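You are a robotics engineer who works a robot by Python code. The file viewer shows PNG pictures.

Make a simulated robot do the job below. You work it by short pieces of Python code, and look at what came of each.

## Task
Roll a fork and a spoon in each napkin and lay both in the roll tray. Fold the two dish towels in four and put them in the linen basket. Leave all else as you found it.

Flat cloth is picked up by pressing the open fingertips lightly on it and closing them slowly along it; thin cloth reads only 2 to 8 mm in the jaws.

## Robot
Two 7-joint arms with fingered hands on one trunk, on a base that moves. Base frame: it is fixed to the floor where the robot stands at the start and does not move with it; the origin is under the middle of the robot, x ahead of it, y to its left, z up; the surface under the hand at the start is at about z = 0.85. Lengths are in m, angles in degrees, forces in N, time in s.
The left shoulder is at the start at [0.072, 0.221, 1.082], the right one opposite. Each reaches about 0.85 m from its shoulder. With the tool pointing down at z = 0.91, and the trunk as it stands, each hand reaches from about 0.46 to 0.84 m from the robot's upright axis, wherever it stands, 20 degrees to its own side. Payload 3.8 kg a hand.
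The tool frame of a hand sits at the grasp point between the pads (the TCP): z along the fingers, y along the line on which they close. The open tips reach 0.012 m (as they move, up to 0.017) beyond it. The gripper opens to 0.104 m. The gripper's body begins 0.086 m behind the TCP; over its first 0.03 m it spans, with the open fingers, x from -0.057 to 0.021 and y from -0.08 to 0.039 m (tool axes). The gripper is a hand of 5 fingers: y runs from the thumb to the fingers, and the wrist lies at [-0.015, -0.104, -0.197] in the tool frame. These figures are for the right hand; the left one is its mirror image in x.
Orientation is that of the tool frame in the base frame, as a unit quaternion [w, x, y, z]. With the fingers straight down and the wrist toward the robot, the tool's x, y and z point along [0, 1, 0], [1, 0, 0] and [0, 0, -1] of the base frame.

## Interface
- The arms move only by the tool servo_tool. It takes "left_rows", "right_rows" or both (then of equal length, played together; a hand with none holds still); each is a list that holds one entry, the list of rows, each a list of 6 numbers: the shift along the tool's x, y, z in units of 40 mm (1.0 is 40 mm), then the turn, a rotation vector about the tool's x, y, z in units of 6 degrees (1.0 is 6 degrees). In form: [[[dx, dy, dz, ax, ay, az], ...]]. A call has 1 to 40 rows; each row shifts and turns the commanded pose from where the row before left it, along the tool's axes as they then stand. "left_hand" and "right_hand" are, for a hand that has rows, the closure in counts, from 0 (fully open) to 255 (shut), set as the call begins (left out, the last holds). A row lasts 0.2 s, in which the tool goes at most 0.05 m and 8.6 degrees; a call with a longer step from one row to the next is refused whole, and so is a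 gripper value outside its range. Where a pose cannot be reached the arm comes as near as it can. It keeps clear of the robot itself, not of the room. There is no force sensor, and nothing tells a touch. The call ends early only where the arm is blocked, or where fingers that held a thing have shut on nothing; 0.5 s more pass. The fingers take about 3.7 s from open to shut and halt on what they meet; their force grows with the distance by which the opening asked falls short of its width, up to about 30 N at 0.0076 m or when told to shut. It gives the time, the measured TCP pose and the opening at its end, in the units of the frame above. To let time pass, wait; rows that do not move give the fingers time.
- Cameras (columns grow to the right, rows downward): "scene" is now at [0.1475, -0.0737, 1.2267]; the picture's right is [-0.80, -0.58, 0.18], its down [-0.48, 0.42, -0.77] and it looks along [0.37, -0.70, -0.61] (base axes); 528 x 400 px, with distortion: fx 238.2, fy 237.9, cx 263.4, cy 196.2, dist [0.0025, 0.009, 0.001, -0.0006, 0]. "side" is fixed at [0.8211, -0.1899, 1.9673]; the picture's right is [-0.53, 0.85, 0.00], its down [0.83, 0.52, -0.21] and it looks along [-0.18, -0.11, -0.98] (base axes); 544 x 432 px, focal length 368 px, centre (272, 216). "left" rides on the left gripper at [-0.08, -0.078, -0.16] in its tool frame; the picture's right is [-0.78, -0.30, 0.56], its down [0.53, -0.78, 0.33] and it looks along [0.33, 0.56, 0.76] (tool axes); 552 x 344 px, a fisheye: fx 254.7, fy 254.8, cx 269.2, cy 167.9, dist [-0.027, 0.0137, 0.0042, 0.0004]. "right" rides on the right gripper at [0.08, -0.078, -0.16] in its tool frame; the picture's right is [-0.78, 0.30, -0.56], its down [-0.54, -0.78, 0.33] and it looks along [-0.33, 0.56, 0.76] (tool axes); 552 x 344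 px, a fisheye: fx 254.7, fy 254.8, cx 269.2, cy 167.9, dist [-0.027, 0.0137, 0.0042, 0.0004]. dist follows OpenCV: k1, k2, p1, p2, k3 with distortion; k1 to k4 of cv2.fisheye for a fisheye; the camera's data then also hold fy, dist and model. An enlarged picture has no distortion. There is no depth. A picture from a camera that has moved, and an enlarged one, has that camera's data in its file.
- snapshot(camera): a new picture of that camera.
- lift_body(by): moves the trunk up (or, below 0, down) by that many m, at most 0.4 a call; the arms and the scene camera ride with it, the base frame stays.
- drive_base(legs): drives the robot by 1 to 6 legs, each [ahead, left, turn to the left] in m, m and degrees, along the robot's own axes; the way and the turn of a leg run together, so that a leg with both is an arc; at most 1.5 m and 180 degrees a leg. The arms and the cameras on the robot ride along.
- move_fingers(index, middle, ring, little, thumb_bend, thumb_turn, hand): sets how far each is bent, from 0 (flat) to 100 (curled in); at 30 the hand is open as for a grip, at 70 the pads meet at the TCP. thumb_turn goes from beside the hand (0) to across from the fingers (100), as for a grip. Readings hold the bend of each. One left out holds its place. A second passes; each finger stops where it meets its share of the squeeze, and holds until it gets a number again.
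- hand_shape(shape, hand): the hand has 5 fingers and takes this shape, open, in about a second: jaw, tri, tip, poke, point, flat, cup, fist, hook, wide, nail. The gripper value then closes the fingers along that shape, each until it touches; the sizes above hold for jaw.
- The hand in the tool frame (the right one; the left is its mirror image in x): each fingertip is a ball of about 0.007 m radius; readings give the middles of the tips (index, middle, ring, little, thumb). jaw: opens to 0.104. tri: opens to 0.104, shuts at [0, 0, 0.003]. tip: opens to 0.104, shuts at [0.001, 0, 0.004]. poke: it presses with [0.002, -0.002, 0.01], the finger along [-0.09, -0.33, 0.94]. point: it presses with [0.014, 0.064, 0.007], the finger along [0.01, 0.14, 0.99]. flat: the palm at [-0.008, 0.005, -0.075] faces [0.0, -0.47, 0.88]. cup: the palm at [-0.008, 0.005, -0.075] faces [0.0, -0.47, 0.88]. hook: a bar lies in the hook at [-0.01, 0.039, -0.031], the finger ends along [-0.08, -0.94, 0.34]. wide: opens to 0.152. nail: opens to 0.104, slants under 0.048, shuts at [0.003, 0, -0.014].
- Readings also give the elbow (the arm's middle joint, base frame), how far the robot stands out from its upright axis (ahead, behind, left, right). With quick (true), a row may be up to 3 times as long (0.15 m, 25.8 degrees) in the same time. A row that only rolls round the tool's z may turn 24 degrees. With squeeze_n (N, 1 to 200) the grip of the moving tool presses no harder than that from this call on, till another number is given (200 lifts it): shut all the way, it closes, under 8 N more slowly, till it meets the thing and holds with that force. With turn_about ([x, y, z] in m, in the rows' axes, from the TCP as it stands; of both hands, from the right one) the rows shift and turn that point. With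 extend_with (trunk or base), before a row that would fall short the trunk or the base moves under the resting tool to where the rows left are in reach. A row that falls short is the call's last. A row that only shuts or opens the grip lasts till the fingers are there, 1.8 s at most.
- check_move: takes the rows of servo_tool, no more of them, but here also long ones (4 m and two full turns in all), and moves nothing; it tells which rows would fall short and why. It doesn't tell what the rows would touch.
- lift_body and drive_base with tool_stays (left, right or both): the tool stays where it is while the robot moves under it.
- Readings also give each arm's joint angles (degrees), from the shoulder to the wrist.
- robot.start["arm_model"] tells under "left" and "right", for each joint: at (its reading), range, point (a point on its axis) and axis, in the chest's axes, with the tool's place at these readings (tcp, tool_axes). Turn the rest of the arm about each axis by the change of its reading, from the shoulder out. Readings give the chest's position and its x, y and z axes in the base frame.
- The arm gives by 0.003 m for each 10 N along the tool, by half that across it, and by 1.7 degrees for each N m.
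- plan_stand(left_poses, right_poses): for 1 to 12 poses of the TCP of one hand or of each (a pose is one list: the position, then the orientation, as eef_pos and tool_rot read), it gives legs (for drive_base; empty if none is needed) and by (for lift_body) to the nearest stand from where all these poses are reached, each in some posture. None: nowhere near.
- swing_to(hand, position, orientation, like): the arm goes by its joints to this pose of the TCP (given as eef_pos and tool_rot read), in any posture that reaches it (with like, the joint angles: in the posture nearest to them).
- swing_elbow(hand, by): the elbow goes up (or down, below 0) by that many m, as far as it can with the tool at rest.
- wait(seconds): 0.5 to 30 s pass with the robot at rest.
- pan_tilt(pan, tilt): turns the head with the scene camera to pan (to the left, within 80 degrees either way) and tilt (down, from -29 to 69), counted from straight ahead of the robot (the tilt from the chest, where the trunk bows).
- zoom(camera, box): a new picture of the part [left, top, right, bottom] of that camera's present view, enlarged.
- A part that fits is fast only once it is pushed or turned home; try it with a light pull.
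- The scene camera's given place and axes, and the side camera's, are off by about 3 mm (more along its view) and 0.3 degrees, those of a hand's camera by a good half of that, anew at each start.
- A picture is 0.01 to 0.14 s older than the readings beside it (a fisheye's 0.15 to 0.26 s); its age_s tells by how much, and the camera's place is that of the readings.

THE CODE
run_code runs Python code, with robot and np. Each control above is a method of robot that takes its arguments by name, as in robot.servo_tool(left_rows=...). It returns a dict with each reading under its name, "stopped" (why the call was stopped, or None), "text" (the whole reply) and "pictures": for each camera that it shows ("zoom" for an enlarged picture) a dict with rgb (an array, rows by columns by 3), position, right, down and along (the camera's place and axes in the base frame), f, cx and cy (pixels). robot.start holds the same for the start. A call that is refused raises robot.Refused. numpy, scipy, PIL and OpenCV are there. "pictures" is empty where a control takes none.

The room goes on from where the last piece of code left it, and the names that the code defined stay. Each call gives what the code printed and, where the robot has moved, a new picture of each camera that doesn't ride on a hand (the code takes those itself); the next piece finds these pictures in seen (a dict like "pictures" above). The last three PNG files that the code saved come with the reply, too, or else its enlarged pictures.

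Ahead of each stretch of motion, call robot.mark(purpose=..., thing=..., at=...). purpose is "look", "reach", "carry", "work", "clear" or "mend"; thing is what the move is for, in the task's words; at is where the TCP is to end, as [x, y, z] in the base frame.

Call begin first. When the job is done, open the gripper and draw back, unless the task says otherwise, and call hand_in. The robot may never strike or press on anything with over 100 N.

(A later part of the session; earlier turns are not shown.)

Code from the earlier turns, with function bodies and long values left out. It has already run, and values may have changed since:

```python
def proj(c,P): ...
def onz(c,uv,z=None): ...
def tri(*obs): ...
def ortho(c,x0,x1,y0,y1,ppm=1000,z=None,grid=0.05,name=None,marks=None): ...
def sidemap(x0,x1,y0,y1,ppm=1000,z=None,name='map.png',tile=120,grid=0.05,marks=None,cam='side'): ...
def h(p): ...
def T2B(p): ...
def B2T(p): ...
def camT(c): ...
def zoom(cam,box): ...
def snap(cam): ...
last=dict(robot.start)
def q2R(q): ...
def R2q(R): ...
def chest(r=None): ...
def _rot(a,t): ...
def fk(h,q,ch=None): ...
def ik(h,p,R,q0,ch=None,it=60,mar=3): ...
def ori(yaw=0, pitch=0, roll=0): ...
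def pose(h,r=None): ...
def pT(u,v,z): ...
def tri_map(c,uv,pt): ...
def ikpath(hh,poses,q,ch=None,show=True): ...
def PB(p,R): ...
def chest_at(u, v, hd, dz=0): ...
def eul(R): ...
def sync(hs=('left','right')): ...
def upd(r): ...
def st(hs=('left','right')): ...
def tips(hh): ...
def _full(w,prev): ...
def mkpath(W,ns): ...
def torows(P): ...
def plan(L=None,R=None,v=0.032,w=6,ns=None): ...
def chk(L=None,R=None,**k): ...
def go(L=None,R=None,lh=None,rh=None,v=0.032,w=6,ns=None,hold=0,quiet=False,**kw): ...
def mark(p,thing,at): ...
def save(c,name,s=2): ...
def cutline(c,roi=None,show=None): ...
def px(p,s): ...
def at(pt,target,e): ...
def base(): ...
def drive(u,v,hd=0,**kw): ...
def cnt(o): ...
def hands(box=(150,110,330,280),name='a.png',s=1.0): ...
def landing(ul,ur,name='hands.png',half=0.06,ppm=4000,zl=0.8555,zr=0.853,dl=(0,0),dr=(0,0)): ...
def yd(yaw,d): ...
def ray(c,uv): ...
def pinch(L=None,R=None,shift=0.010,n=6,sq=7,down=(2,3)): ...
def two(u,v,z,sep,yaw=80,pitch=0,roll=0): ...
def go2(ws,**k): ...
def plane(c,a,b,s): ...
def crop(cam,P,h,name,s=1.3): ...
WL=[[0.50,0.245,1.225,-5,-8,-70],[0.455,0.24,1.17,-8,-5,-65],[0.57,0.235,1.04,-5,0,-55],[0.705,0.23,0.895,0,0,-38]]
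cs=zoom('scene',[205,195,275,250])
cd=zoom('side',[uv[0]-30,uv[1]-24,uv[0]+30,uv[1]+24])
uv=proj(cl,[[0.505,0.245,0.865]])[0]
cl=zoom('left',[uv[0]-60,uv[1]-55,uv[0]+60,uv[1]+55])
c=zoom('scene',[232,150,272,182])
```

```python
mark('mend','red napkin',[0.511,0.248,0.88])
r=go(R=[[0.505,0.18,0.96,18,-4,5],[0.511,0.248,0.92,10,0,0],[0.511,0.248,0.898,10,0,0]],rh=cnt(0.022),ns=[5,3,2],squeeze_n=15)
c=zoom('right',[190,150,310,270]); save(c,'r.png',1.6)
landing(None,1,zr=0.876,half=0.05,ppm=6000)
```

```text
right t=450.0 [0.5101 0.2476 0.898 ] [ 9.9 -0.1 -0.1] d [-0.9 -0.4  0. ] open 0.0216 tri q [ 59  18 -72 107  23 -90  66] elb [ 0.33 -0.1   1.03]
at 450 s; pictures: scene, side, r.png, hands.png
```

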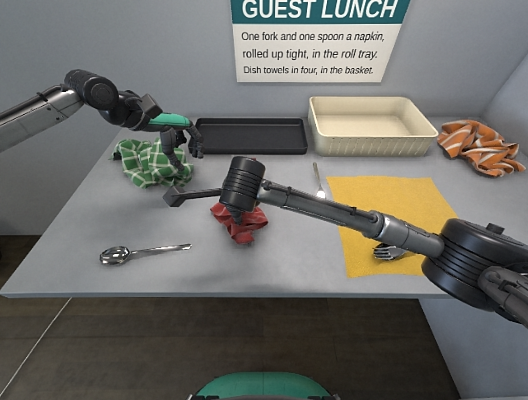

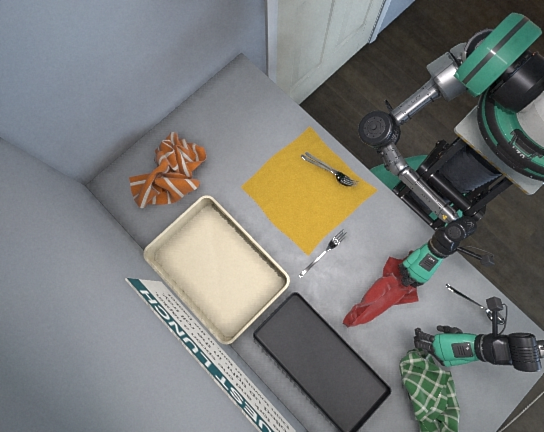

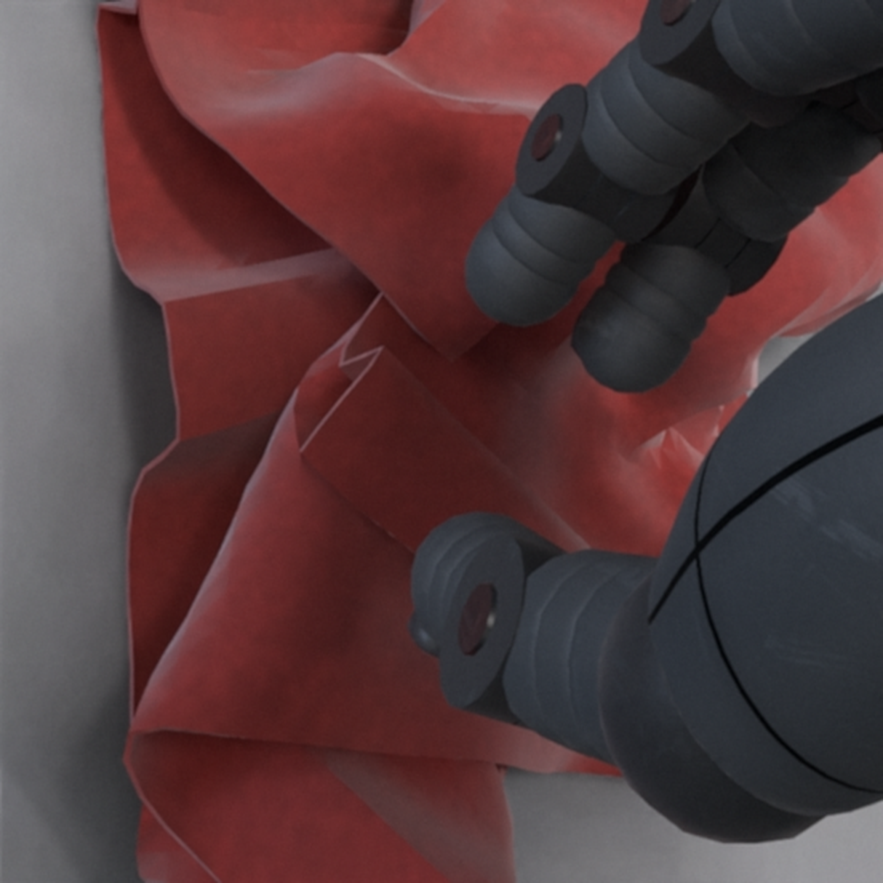

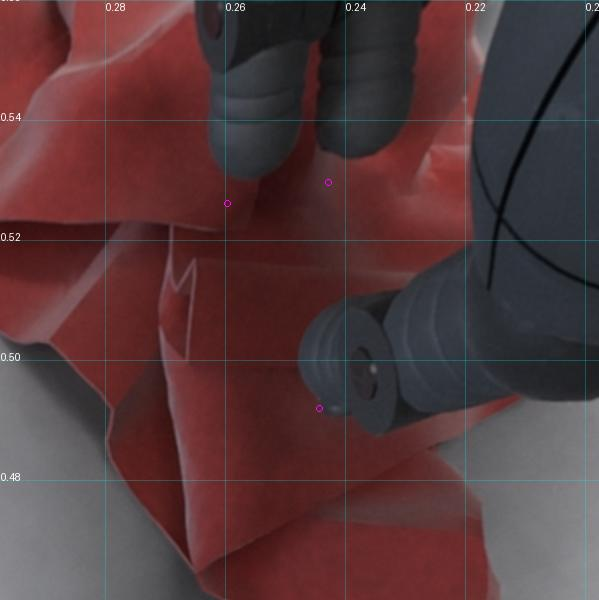

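```python
r=go(R=[[0.5095,0.248,0.8795,6,0,0]],ns=[3],quiet=True)
r=go(R=[[],[]],rh=255,squeeze_n=8,ns=[3,3])
r=go(R=[[0.508,0.24,0.90],[0.52,0.19,0.95,20,0,0]],rh=255,squeeze_n=15,ns=[2,4])
c=zoom('right',[130,110,350,320]); save(c,'r.png',1.6)
sidemap(0.38,0.80,0.02,0.42,2200,0.865,'map.png',tile=100,grid=0.02)
```

```text
right t=453.9 [0.5083 0.2475 0.8797] [6. 0. 0.] d [-1.2 -0.5  0.2] open 0.0 tri q [ 57  16 -73 106  20 -91  70] elb [ 0.32 -0.09  1.02]
right t=455.6 [0.5187 0.1893 0.9509] [19.9 -0.6 -0.1] d [-1.3 -0.7  0.9] open 0.0 tri q [ 62  30 -64 116  36 -86  52] elb [ 0.32 -0.16  1.06]
at 456 s; pictures: scene, side, r.png, map.png
```

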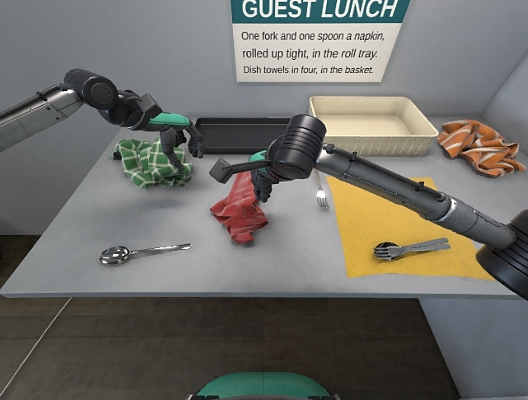

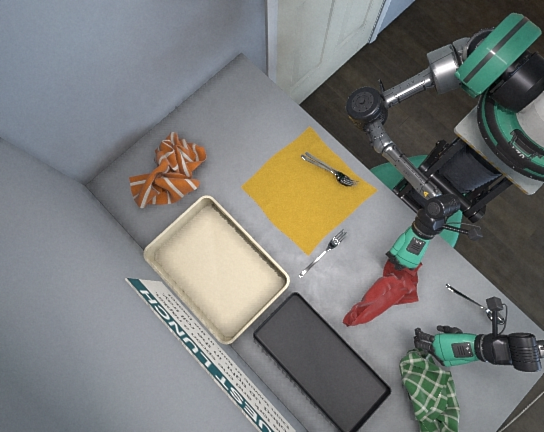

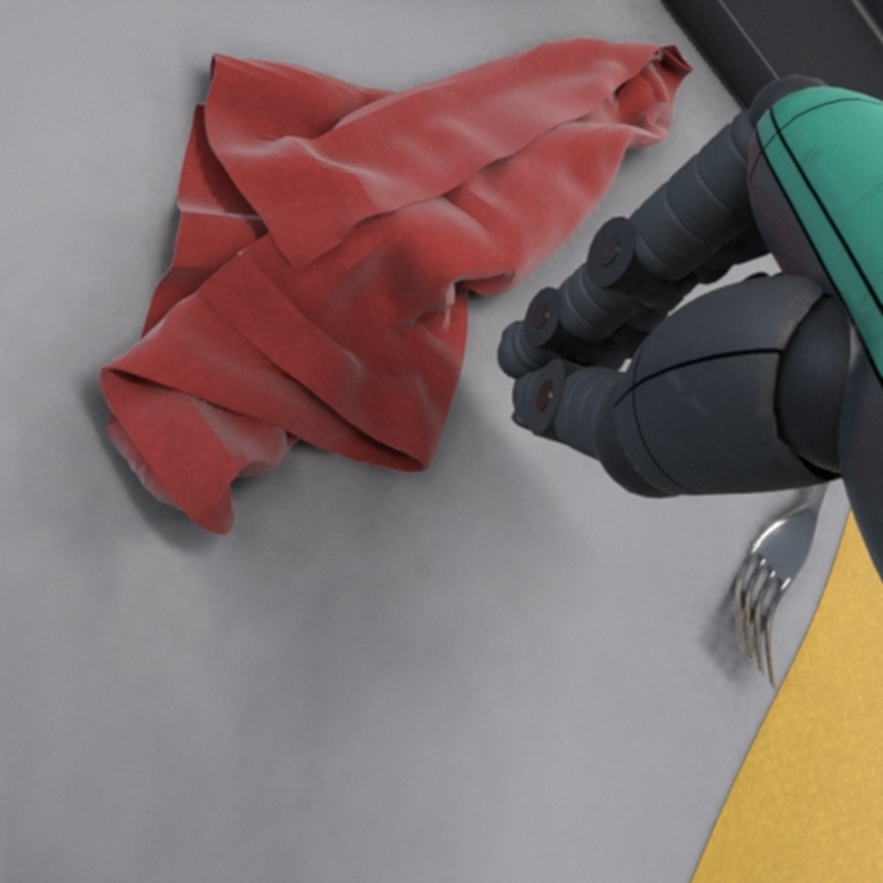

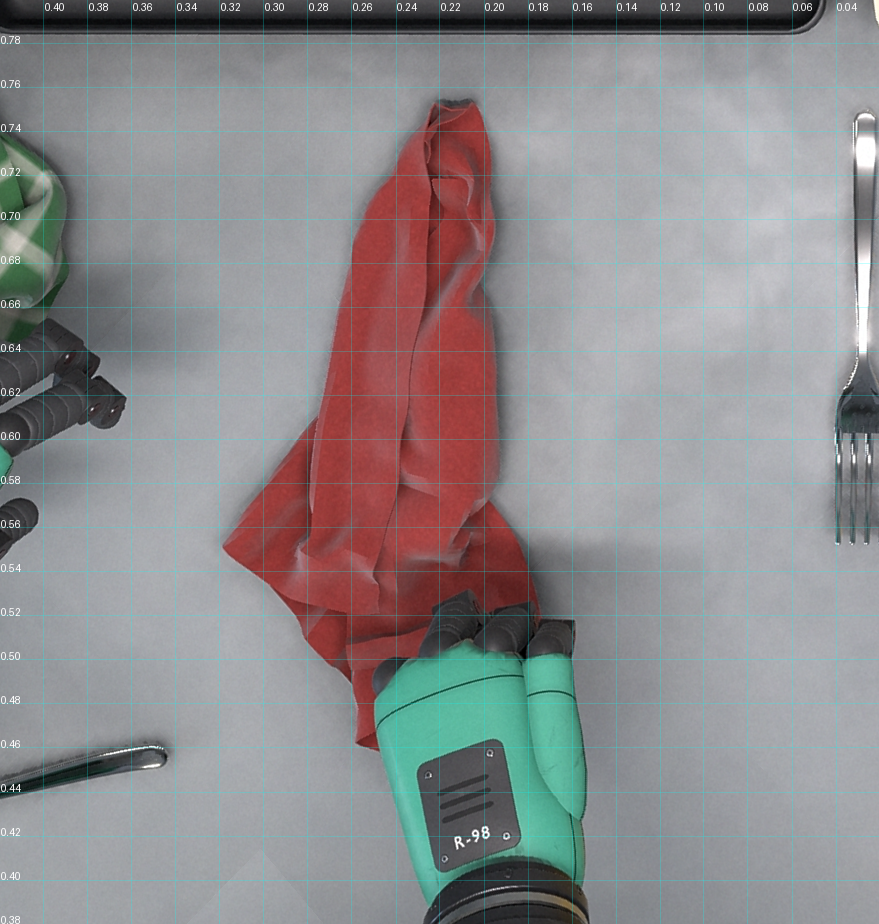

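```python
cs=zoom('scene',[205,195,275,250]); save(cs,'scene.png',2)
cr=zoom('right',[130,150,270,290]); save(cr,'r.png',1.8)
ikpath('right',[([0.495,0.235,0.90],ori(22,-38,0)),([0.515,0.245,0.878],ori(22,-38,0))],np.array(last['right_joint angles']),chest_at(*base()))
```

```text
[0.495 0.235 0.9  ] err 0.0000 worst 0.0000 [ 42.  35. -80. 123. -29. -63.  77.] elbow [ 0.25 -0.18  0.99]
[0.515 0.245 0.878] err 0.0000 worst 0.0000 [ 42.  32. -80. 116. -30. -60.  79.] elbow [ 0.26 -0.17  0.98]
at 456 s; pictures: scene.png, r.png
```

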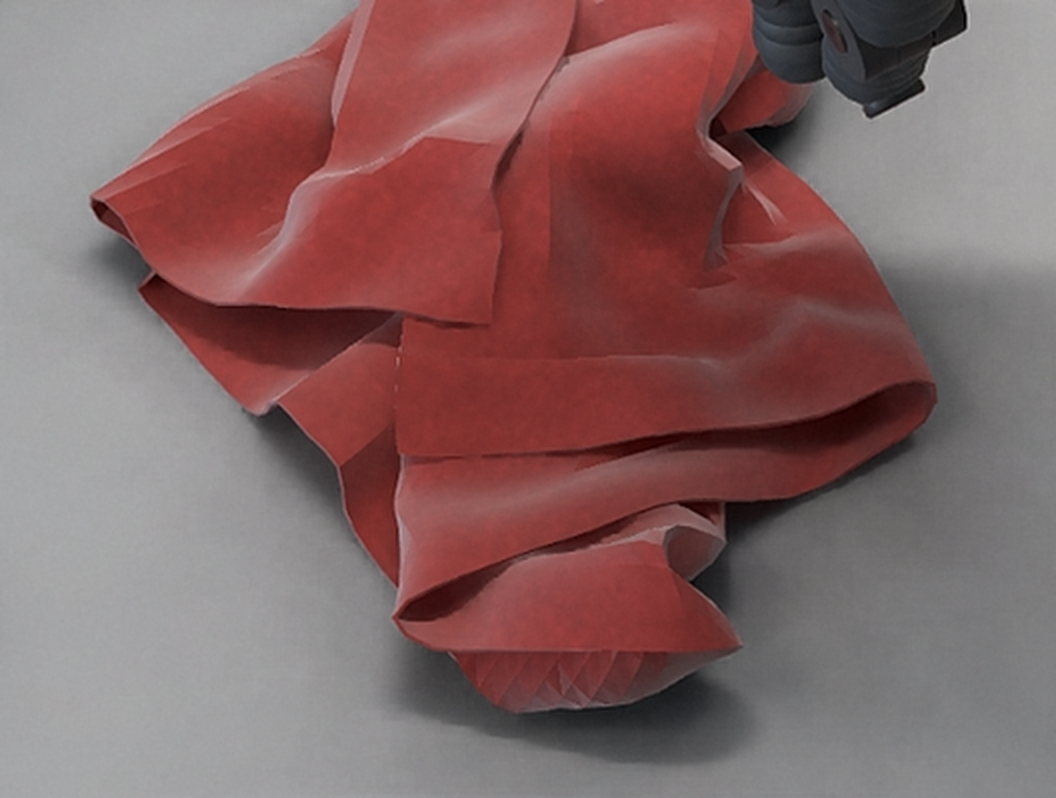

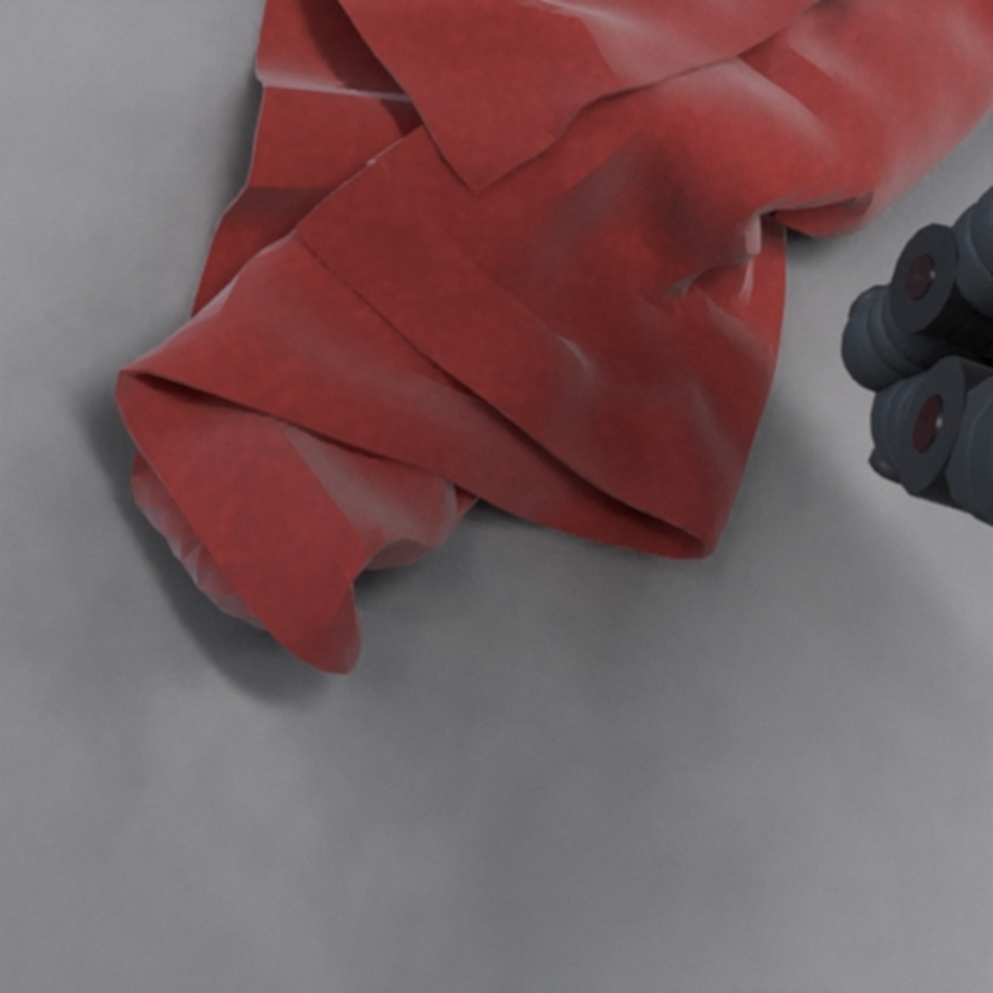

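```python
cl=snap('left');uv=proj(cl,[[0.53,0.28,0.865]])[0];cl=zoom('left',[uv[0]-45,uv[1]-45,uv[0]+45,uv[1]+45]);save(cl,'l.png',1.7)
cd=snap('side');uv=proj(cd,[[0.53,0.275,0.865]])[0];cd=zoom('side',[uv[0]-24,uv[1]-19,uv[0]+24,uv[1]+19]);save(cd,'b.png',1.8)
def epi(cA,a,cB,poly):
    # point a in camera A, polyline in camera B -> 3D crossing points
    n=np.cross(ray(cA,a),cB['position']-cA['position']);s=[n@ray(cB,q) for q in poly];out=[]
    for i in range(len(poly)-1):
        if s[i]*s[i+1]<=0:
            f=s[i]/(s[i]-s[i+1]);q=np.array(poly[i])*(1-f)+np.array(poly[i+1])*f;out.append(tri((cA,a),(cB,q))[0].round(4))
    return out
```

```text
at 456 s; pictures: l.png, b.png
```

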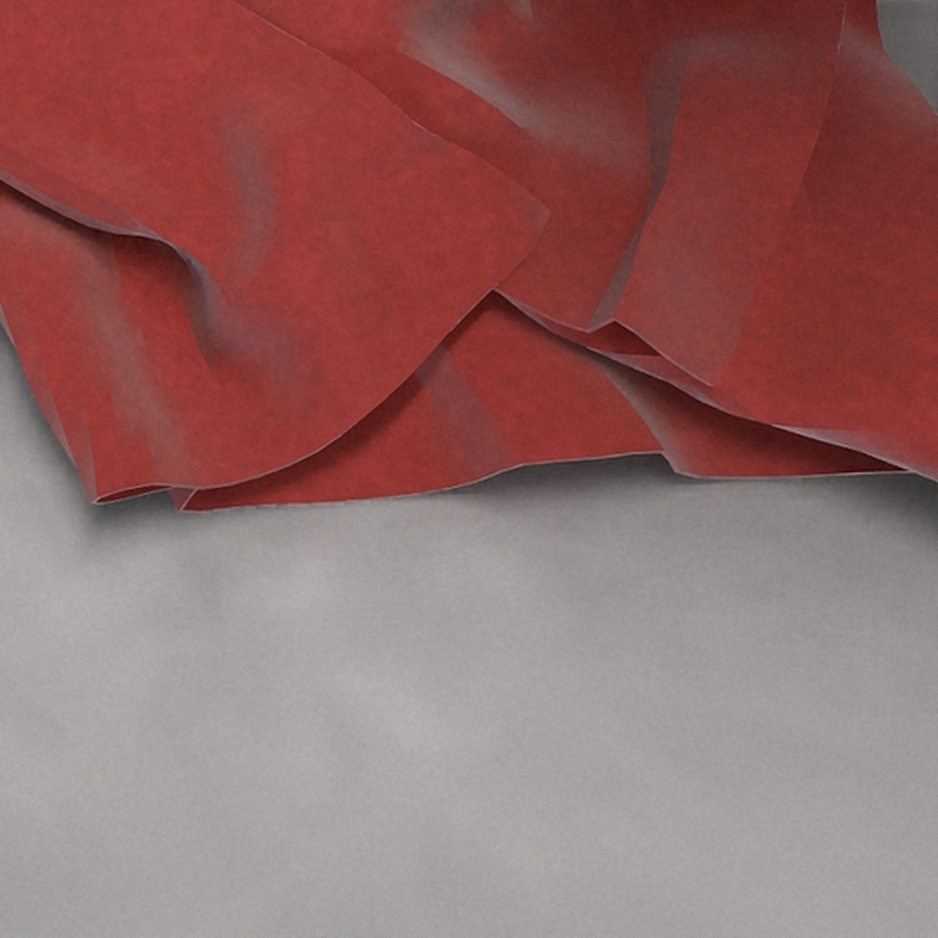

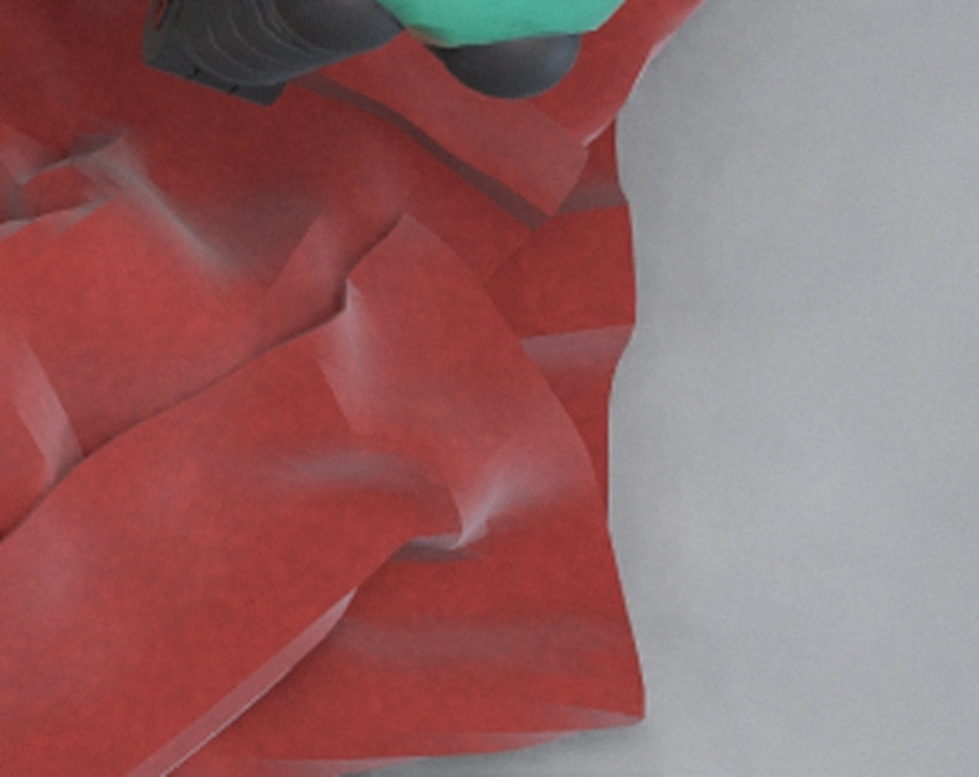

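```python
poly=[px(q,1.7) for q in [(550,212),(494,289),(425,362),(370,410),(310,456),(250,479),(185,488),(95,502)]]
for a in [(488,324),(400,313),(340,308),(280,305),(225,305),(180,292)]: print(a,epi(cs,px(a,2),cl,poly))
for nm,a,b in (('low edge ridge',(262,413),(515,467)),('low edge fold',(140,292),(183,510))):
    print(nm,*[x.round(4) for x in tri((cs,px(a,2)),(cl,px(b,1.7)))])
sidemap(0.42,0.52,0.17,0.29,7000,0.87,'map.png',tile=50,grid=0.02)
```

```text
(488, 324) [array([0.5266, 0.247 , 0.8707])]
(400, 313) [array([0.5276, 0.2614, 0.8723])]
(340, 308) [array([0.5292, 0.2716, 0.8716])]
(280, 305) [array([0.5319, 0.2822, 0.8689])]
(225, 305) [array([0.536 , 0.2926, 0.8637])]
(180, 292) [array([0.5465, 0.303 , 0.8537])]
low edge ridge [0.5123 0.2807 0.8679] [0.0026 0.0026]
low edge fold [0.5447 0.3082 0.8568] [0.0011 0.0011]
at 456 s; pictures: map.png
```

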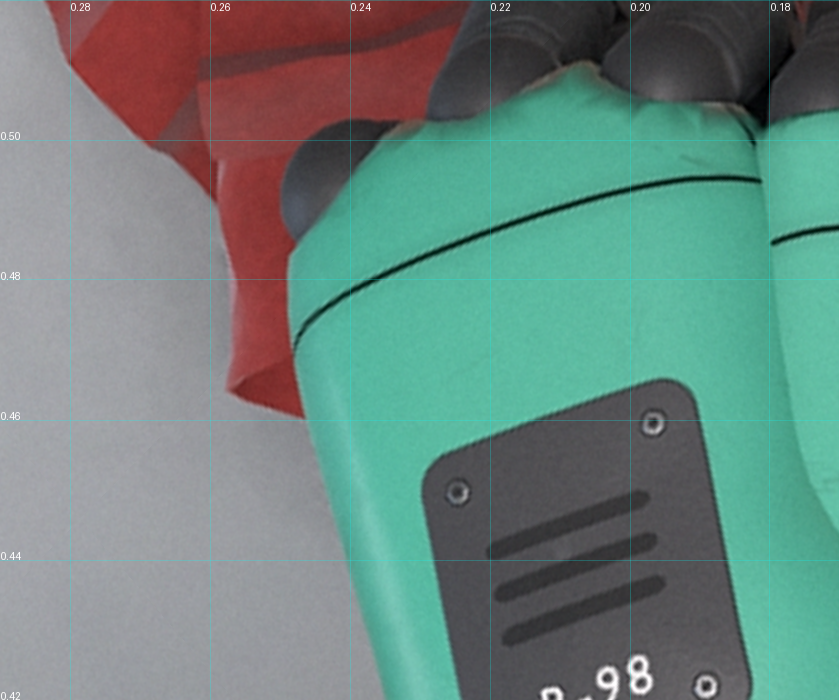

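```python
mark('mend','red napkin',[0.546,0.275,0.878])
r=go(L=[[0.55,0.32,0.945,-12,-20,0],[0.522,0.276,0.905,0,-38,0],[0.525,0.275,0.8785,0,-38,0]],R=[[0.49,0.12,0.95,50,0,0],[0.47,0.10,0.94,75,0,0],[]],lh=cnt(0.022),rh=cnt(0.04),ns=[5,4,3],squeeze_n=15)
print(tips('left')[[0,1,4]].round(4))
c=zoom('left',[215,150,335,270]); save(c,'l.png',1.6)
crop('side',tips('left')[[0,1,4]],24,'b.png')
```

```text
left t=459.3 [0.5232 0.275  0.8779] [  0.  -38.   -0.1] d [-1.8  0.  -0.6] open 0.0231 tri q [ 42  48 -80 125 -33 -76  92] elb [0.22 0.6  1.02]
right t=459.3 [0.4687 0.0993 0.9403] [74.9  0.  -0.4] d [-1.3 -0.7  0.3] open 0.0405 tri q [ 58  55 -58 119  84 -65 -20] elb [ 0.25 -0.26  1.09]
[[0.5405 0.2667 0.8863]
 [0.541  0.2831 0.8865]
 [0.5097 0.2752 0.8638]]
at 459 s; pictures: scene, side, l.png, b.png
```

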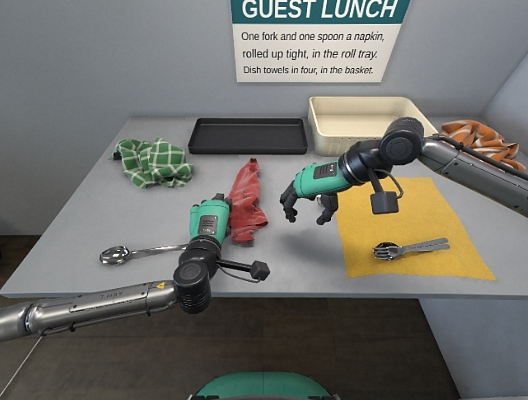

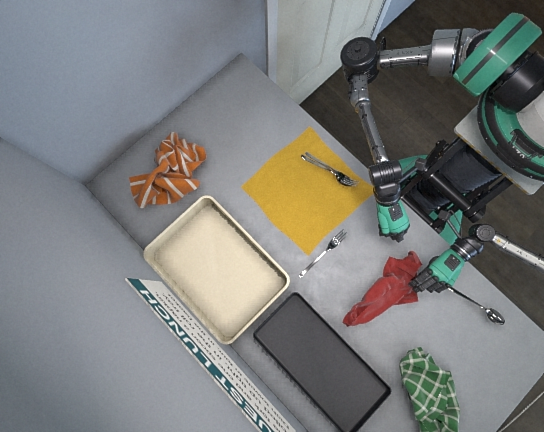

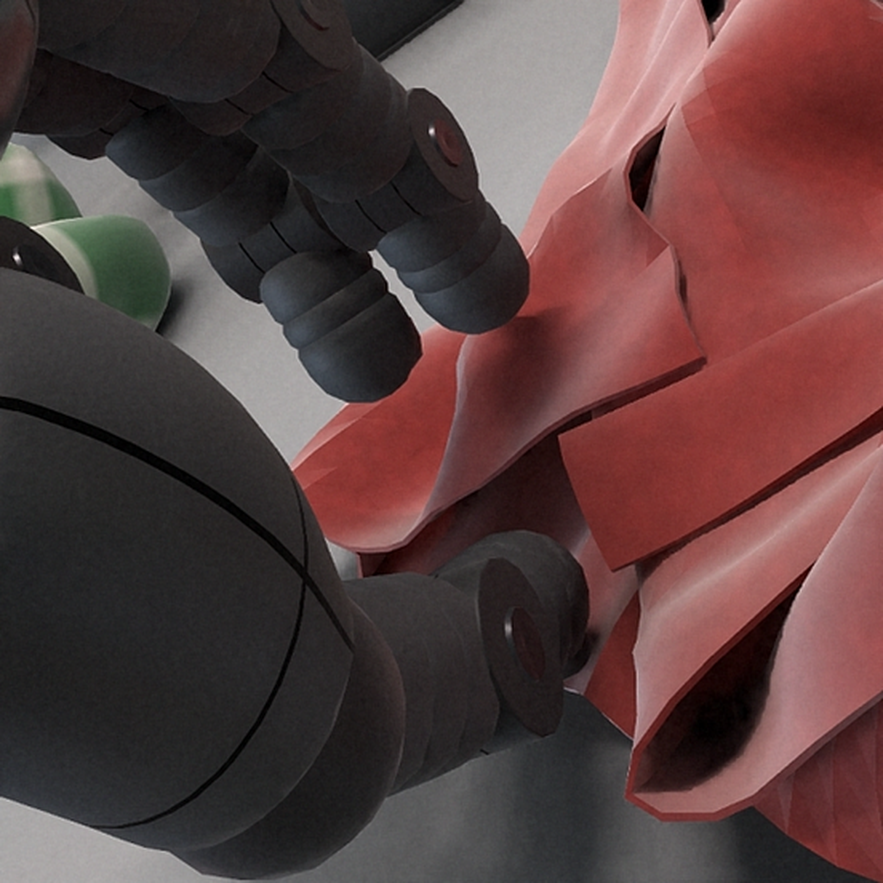

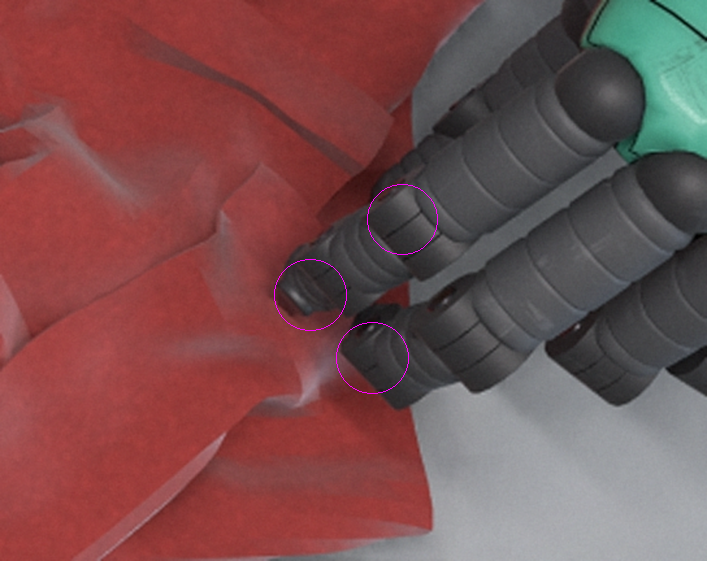

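```python
r=go(L=[[0.549,0.277,0.879]],ns=[4],quiet=True)
c=zoom('left',[215,150,335,270]); save(c,'a.png',1.4)
r=go(L=[[],[]],lh=255,squeeze_n=8,ns=[3,3])
c=zoom('left',[215,150,335,270]); save(c,'l.png',1.4)
```

```text
left t=463.4 [0.5475 0.2768 0.8788] [  0.  -38.   -0.1] d [-1.5 -0.2 -0.2] open 0.0 tri q [ 43  47 -79 122 -30 -73  91] elb [0.23 0.6  1.02]
at 464 s; pictures: scene, side, a.png, l.png
```

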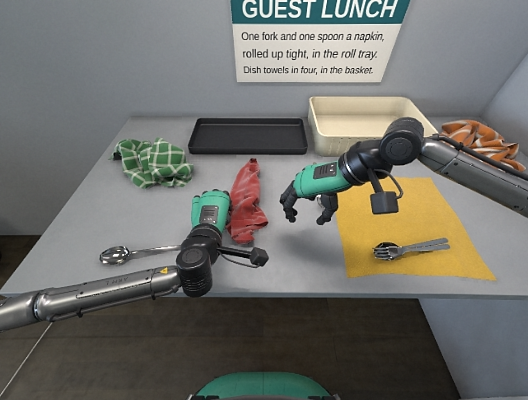

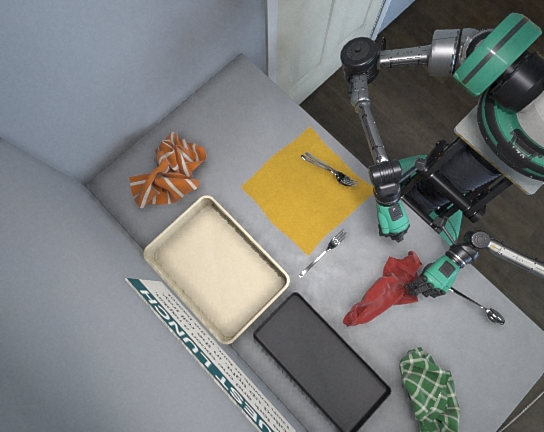

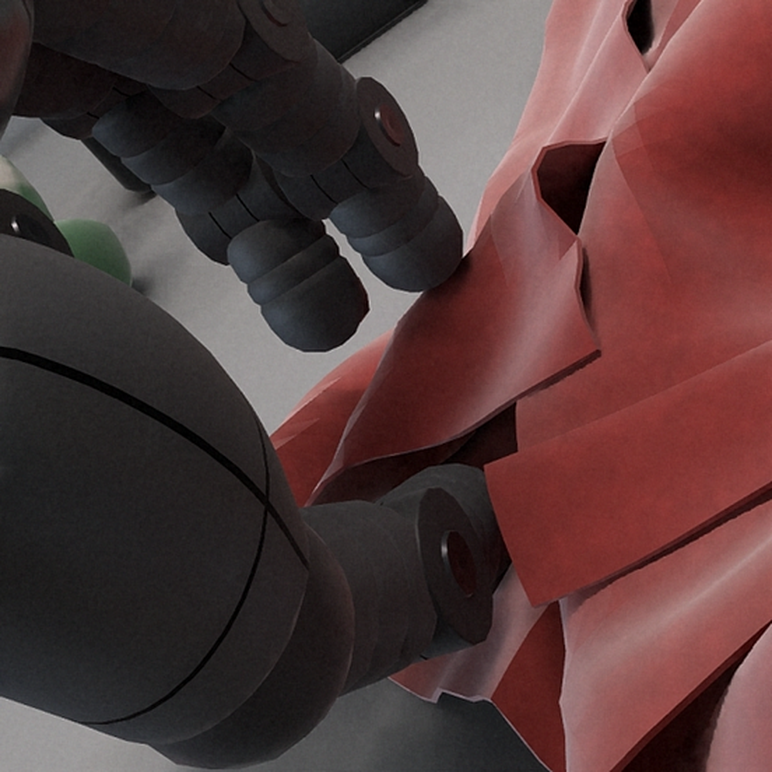

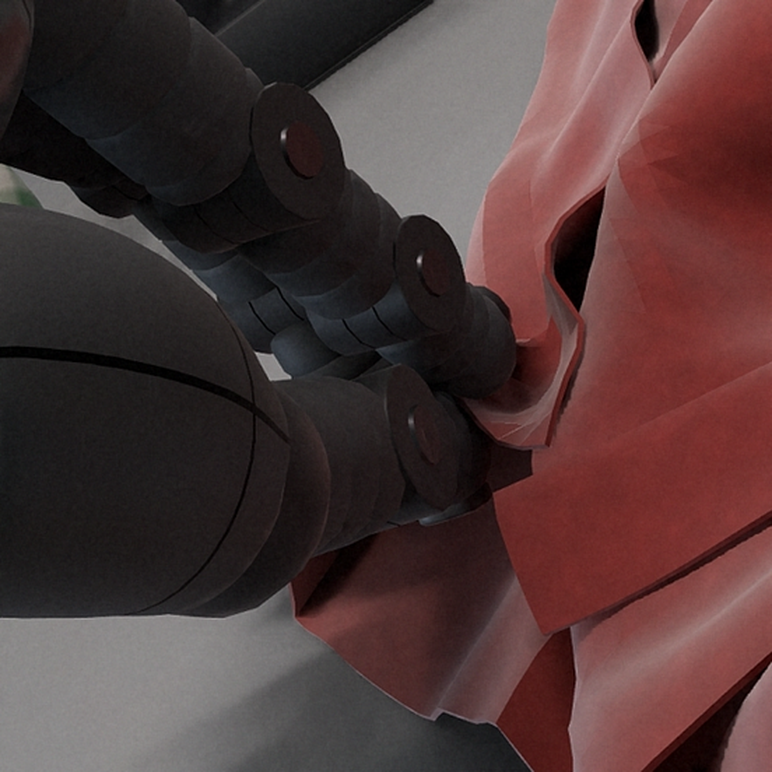

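```python
r=go(L=[[0.549,0.28,0.895],[0.56,0.345,0.945,-25,-25,0]],lh=255,squeeze_n=15,ns=[2,5])
c=zoom('left',[190,110,430,330]); save(c,'l.png',1.6)
sidemap(0.38,0.80,0.02,0.42,2200,0.865,'map.png',tile=100,grid=0.02)
cs=zoom('scene',[180,150,310,265]); save(cs,'scene.png',1.8)
```

```text
left t=468.1 [0.5589 0.3446 0.9453] [-25.  -25.3   0.1] d [-1.1 -0.4  0.3] open 0.0 tri q [ 62  73 -76 127  21 -33  60] elb [0.19 0.68 1.14]
at 468 s; pictures: scene, side, l.png, map.png, scene.png
```

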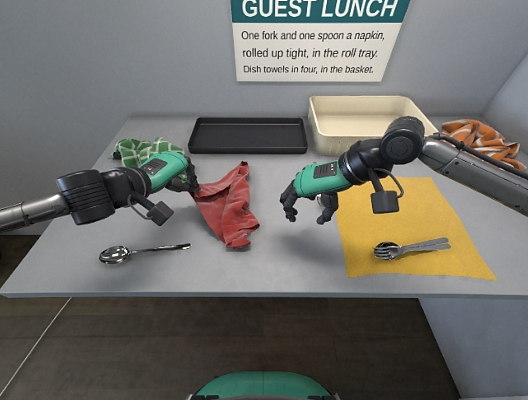

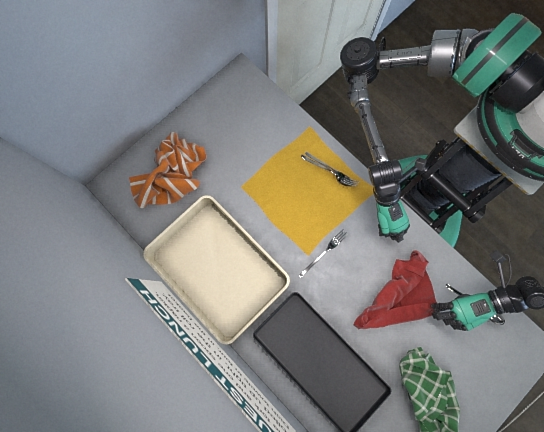

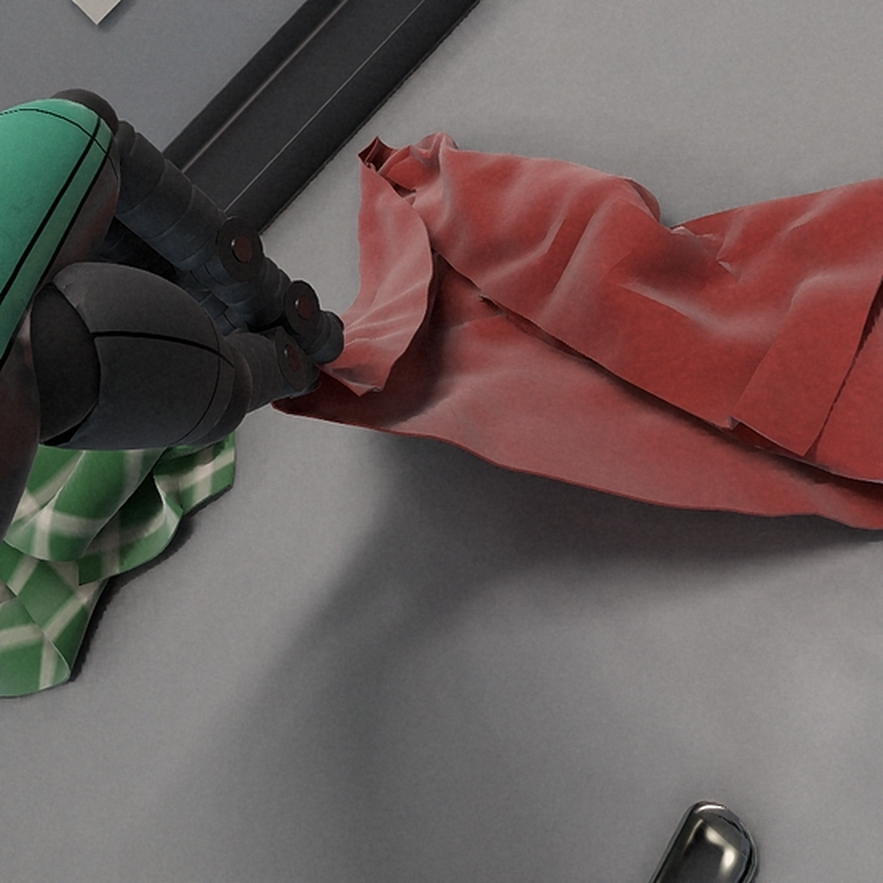

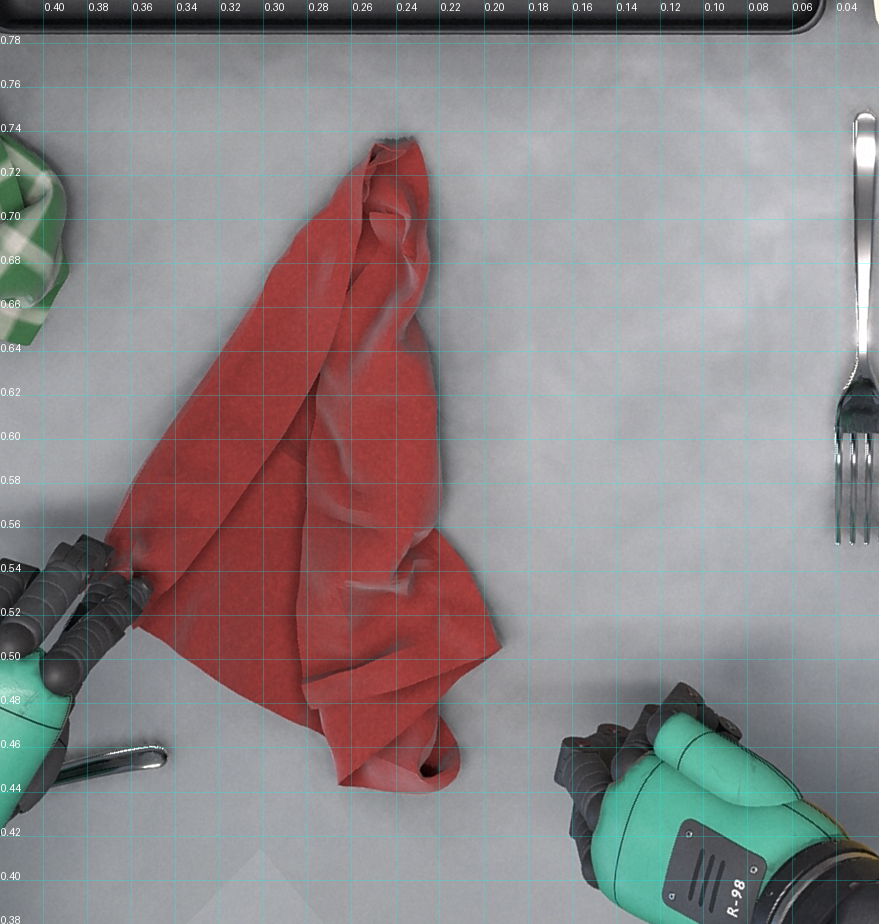

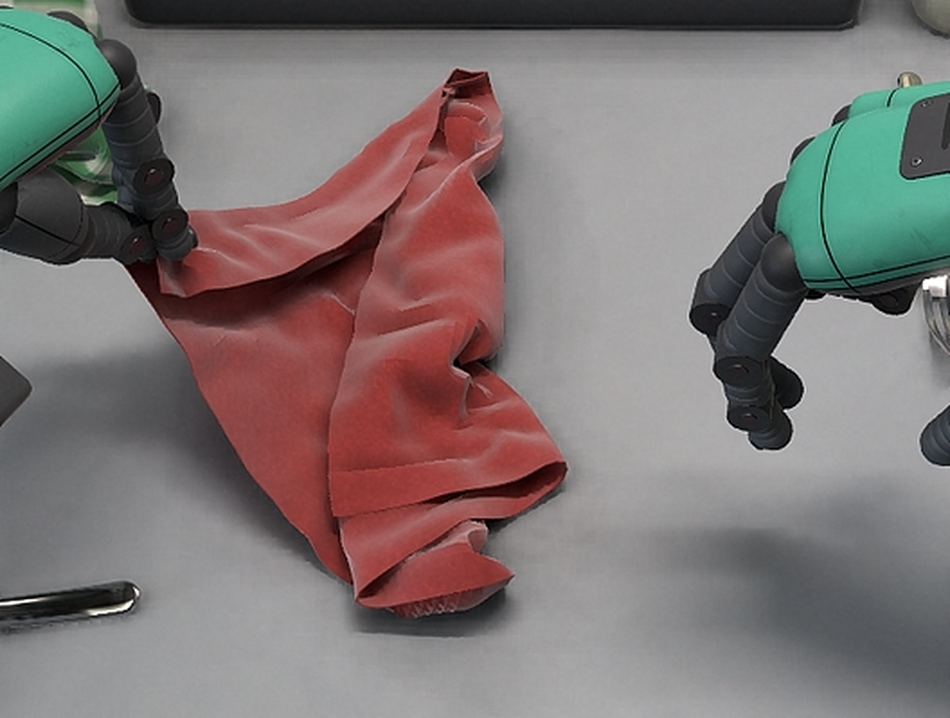

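```python
mark('mend','red napkin',[0.65,0.26,0.865])
r=go(L=[[0.52,0.37,0.95,-25,-20,-15],[0.485,0.385,0.955,-20,-10,-30]],R=[[0.55,0.14,0.97,65,0,0],[0.63,0.19,0.95,55,0,0]],rh=cnt(0.045),v=0.025,squeeze_n=15)
c=snap('right'); save(c,'r.png',2)
sidemap(0.38,0.80,0.02,0.46,2200,0.865,'map.png',tile=100,grid=0.02)
```

```text
left t=470.4 [0.4834 0.3845 0.9544] [-20.  -10.1 -29.8] d [-1.6 -0.5 -0.6] open 0.0 tri q [ 70  89 -81 124 106 -24   5] elb [0.12 0.7  1.18]
right t=470.4 [0.6293 0.1893 0.9504] [55.1  0.2 -0.3] d [-0.7 -0.7  0.4] open 0.0441 tri q [ 72  24 -63  82  69 -65  -6] elb [ 0.35 -0.13  1.09]
at 470 s; pictures: scene, side, r.png, map.png
```

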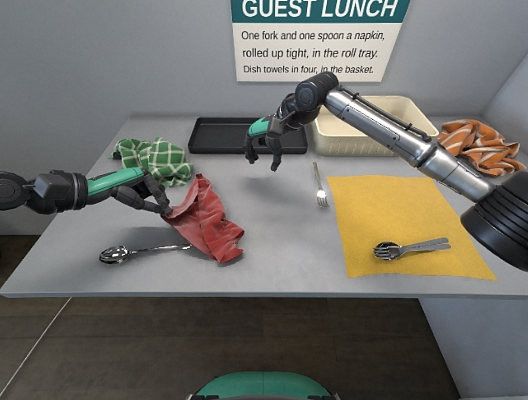

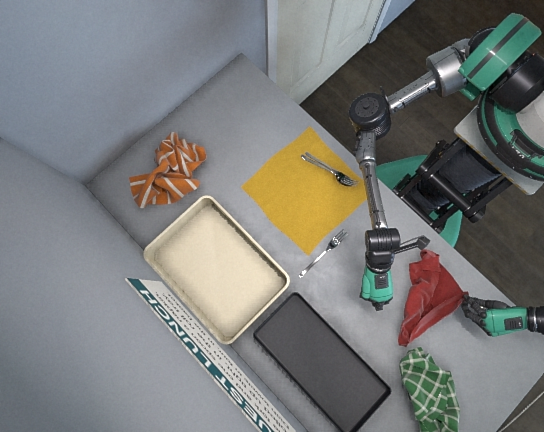

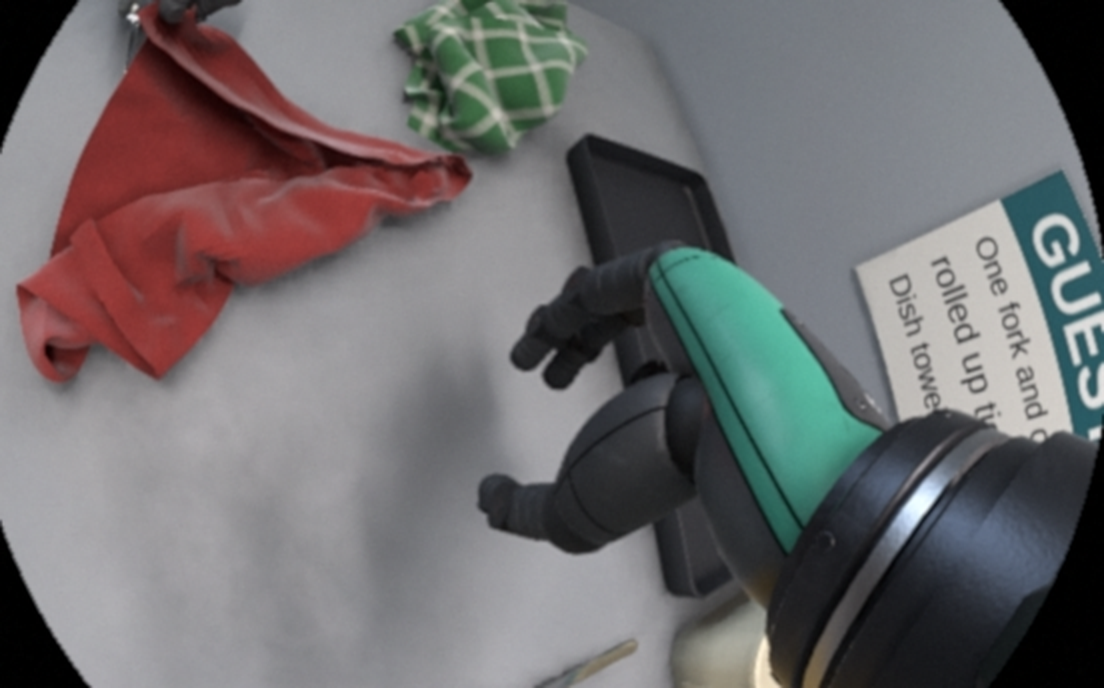

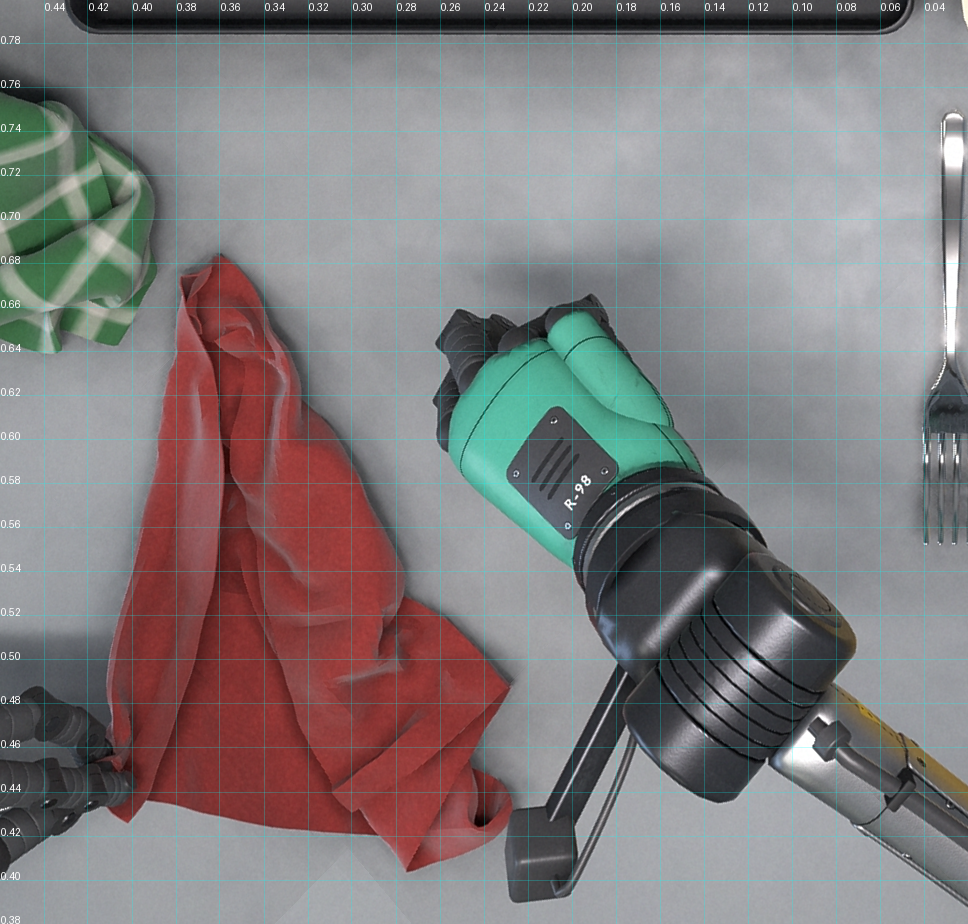

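```python
mark('mend','red napkin',[0.56,0.28,1.22])
r=go(L=[[0.51,0.35,1.06,-10,-5,-50],[0.56,0.28,1.225,0,0,-75]],R=[[0.58,0.12,0.99,40,0,20],[0.54,0.07,1.02,10,-10,55]],v=0.035,squeeze_n=15)
cs=zoom('scene',[130,10,340,225]); save(cs,'scene.png',2.2)
cr=snap('right'); save(cr,'r.png',2)
cd=zoom('side',[378,240,498,335]);save(cd,'b.png',1.8)
```

```text
left t=473.4 [0.557  0.2799 1.2254] [  0.2  -0.1 -75.2] d [-3.  -0.1  0.4] open 0.0 tri q [ 90  73 -72 118 112 -25  63] elb [0.2  0.68 1.19]
right t=473.4 [0.5385 0.0689 1.0207] [ 10.3 -10.1  54.9] d [-1.5 -1.1  0.7] open 0.0441 tri q [ 32  66 -33 116 101 -30  24] elb [ 0.17 -0.3   1.08]
at 475 s; pictures: scene, side, scene.png, r.png, b.png
```

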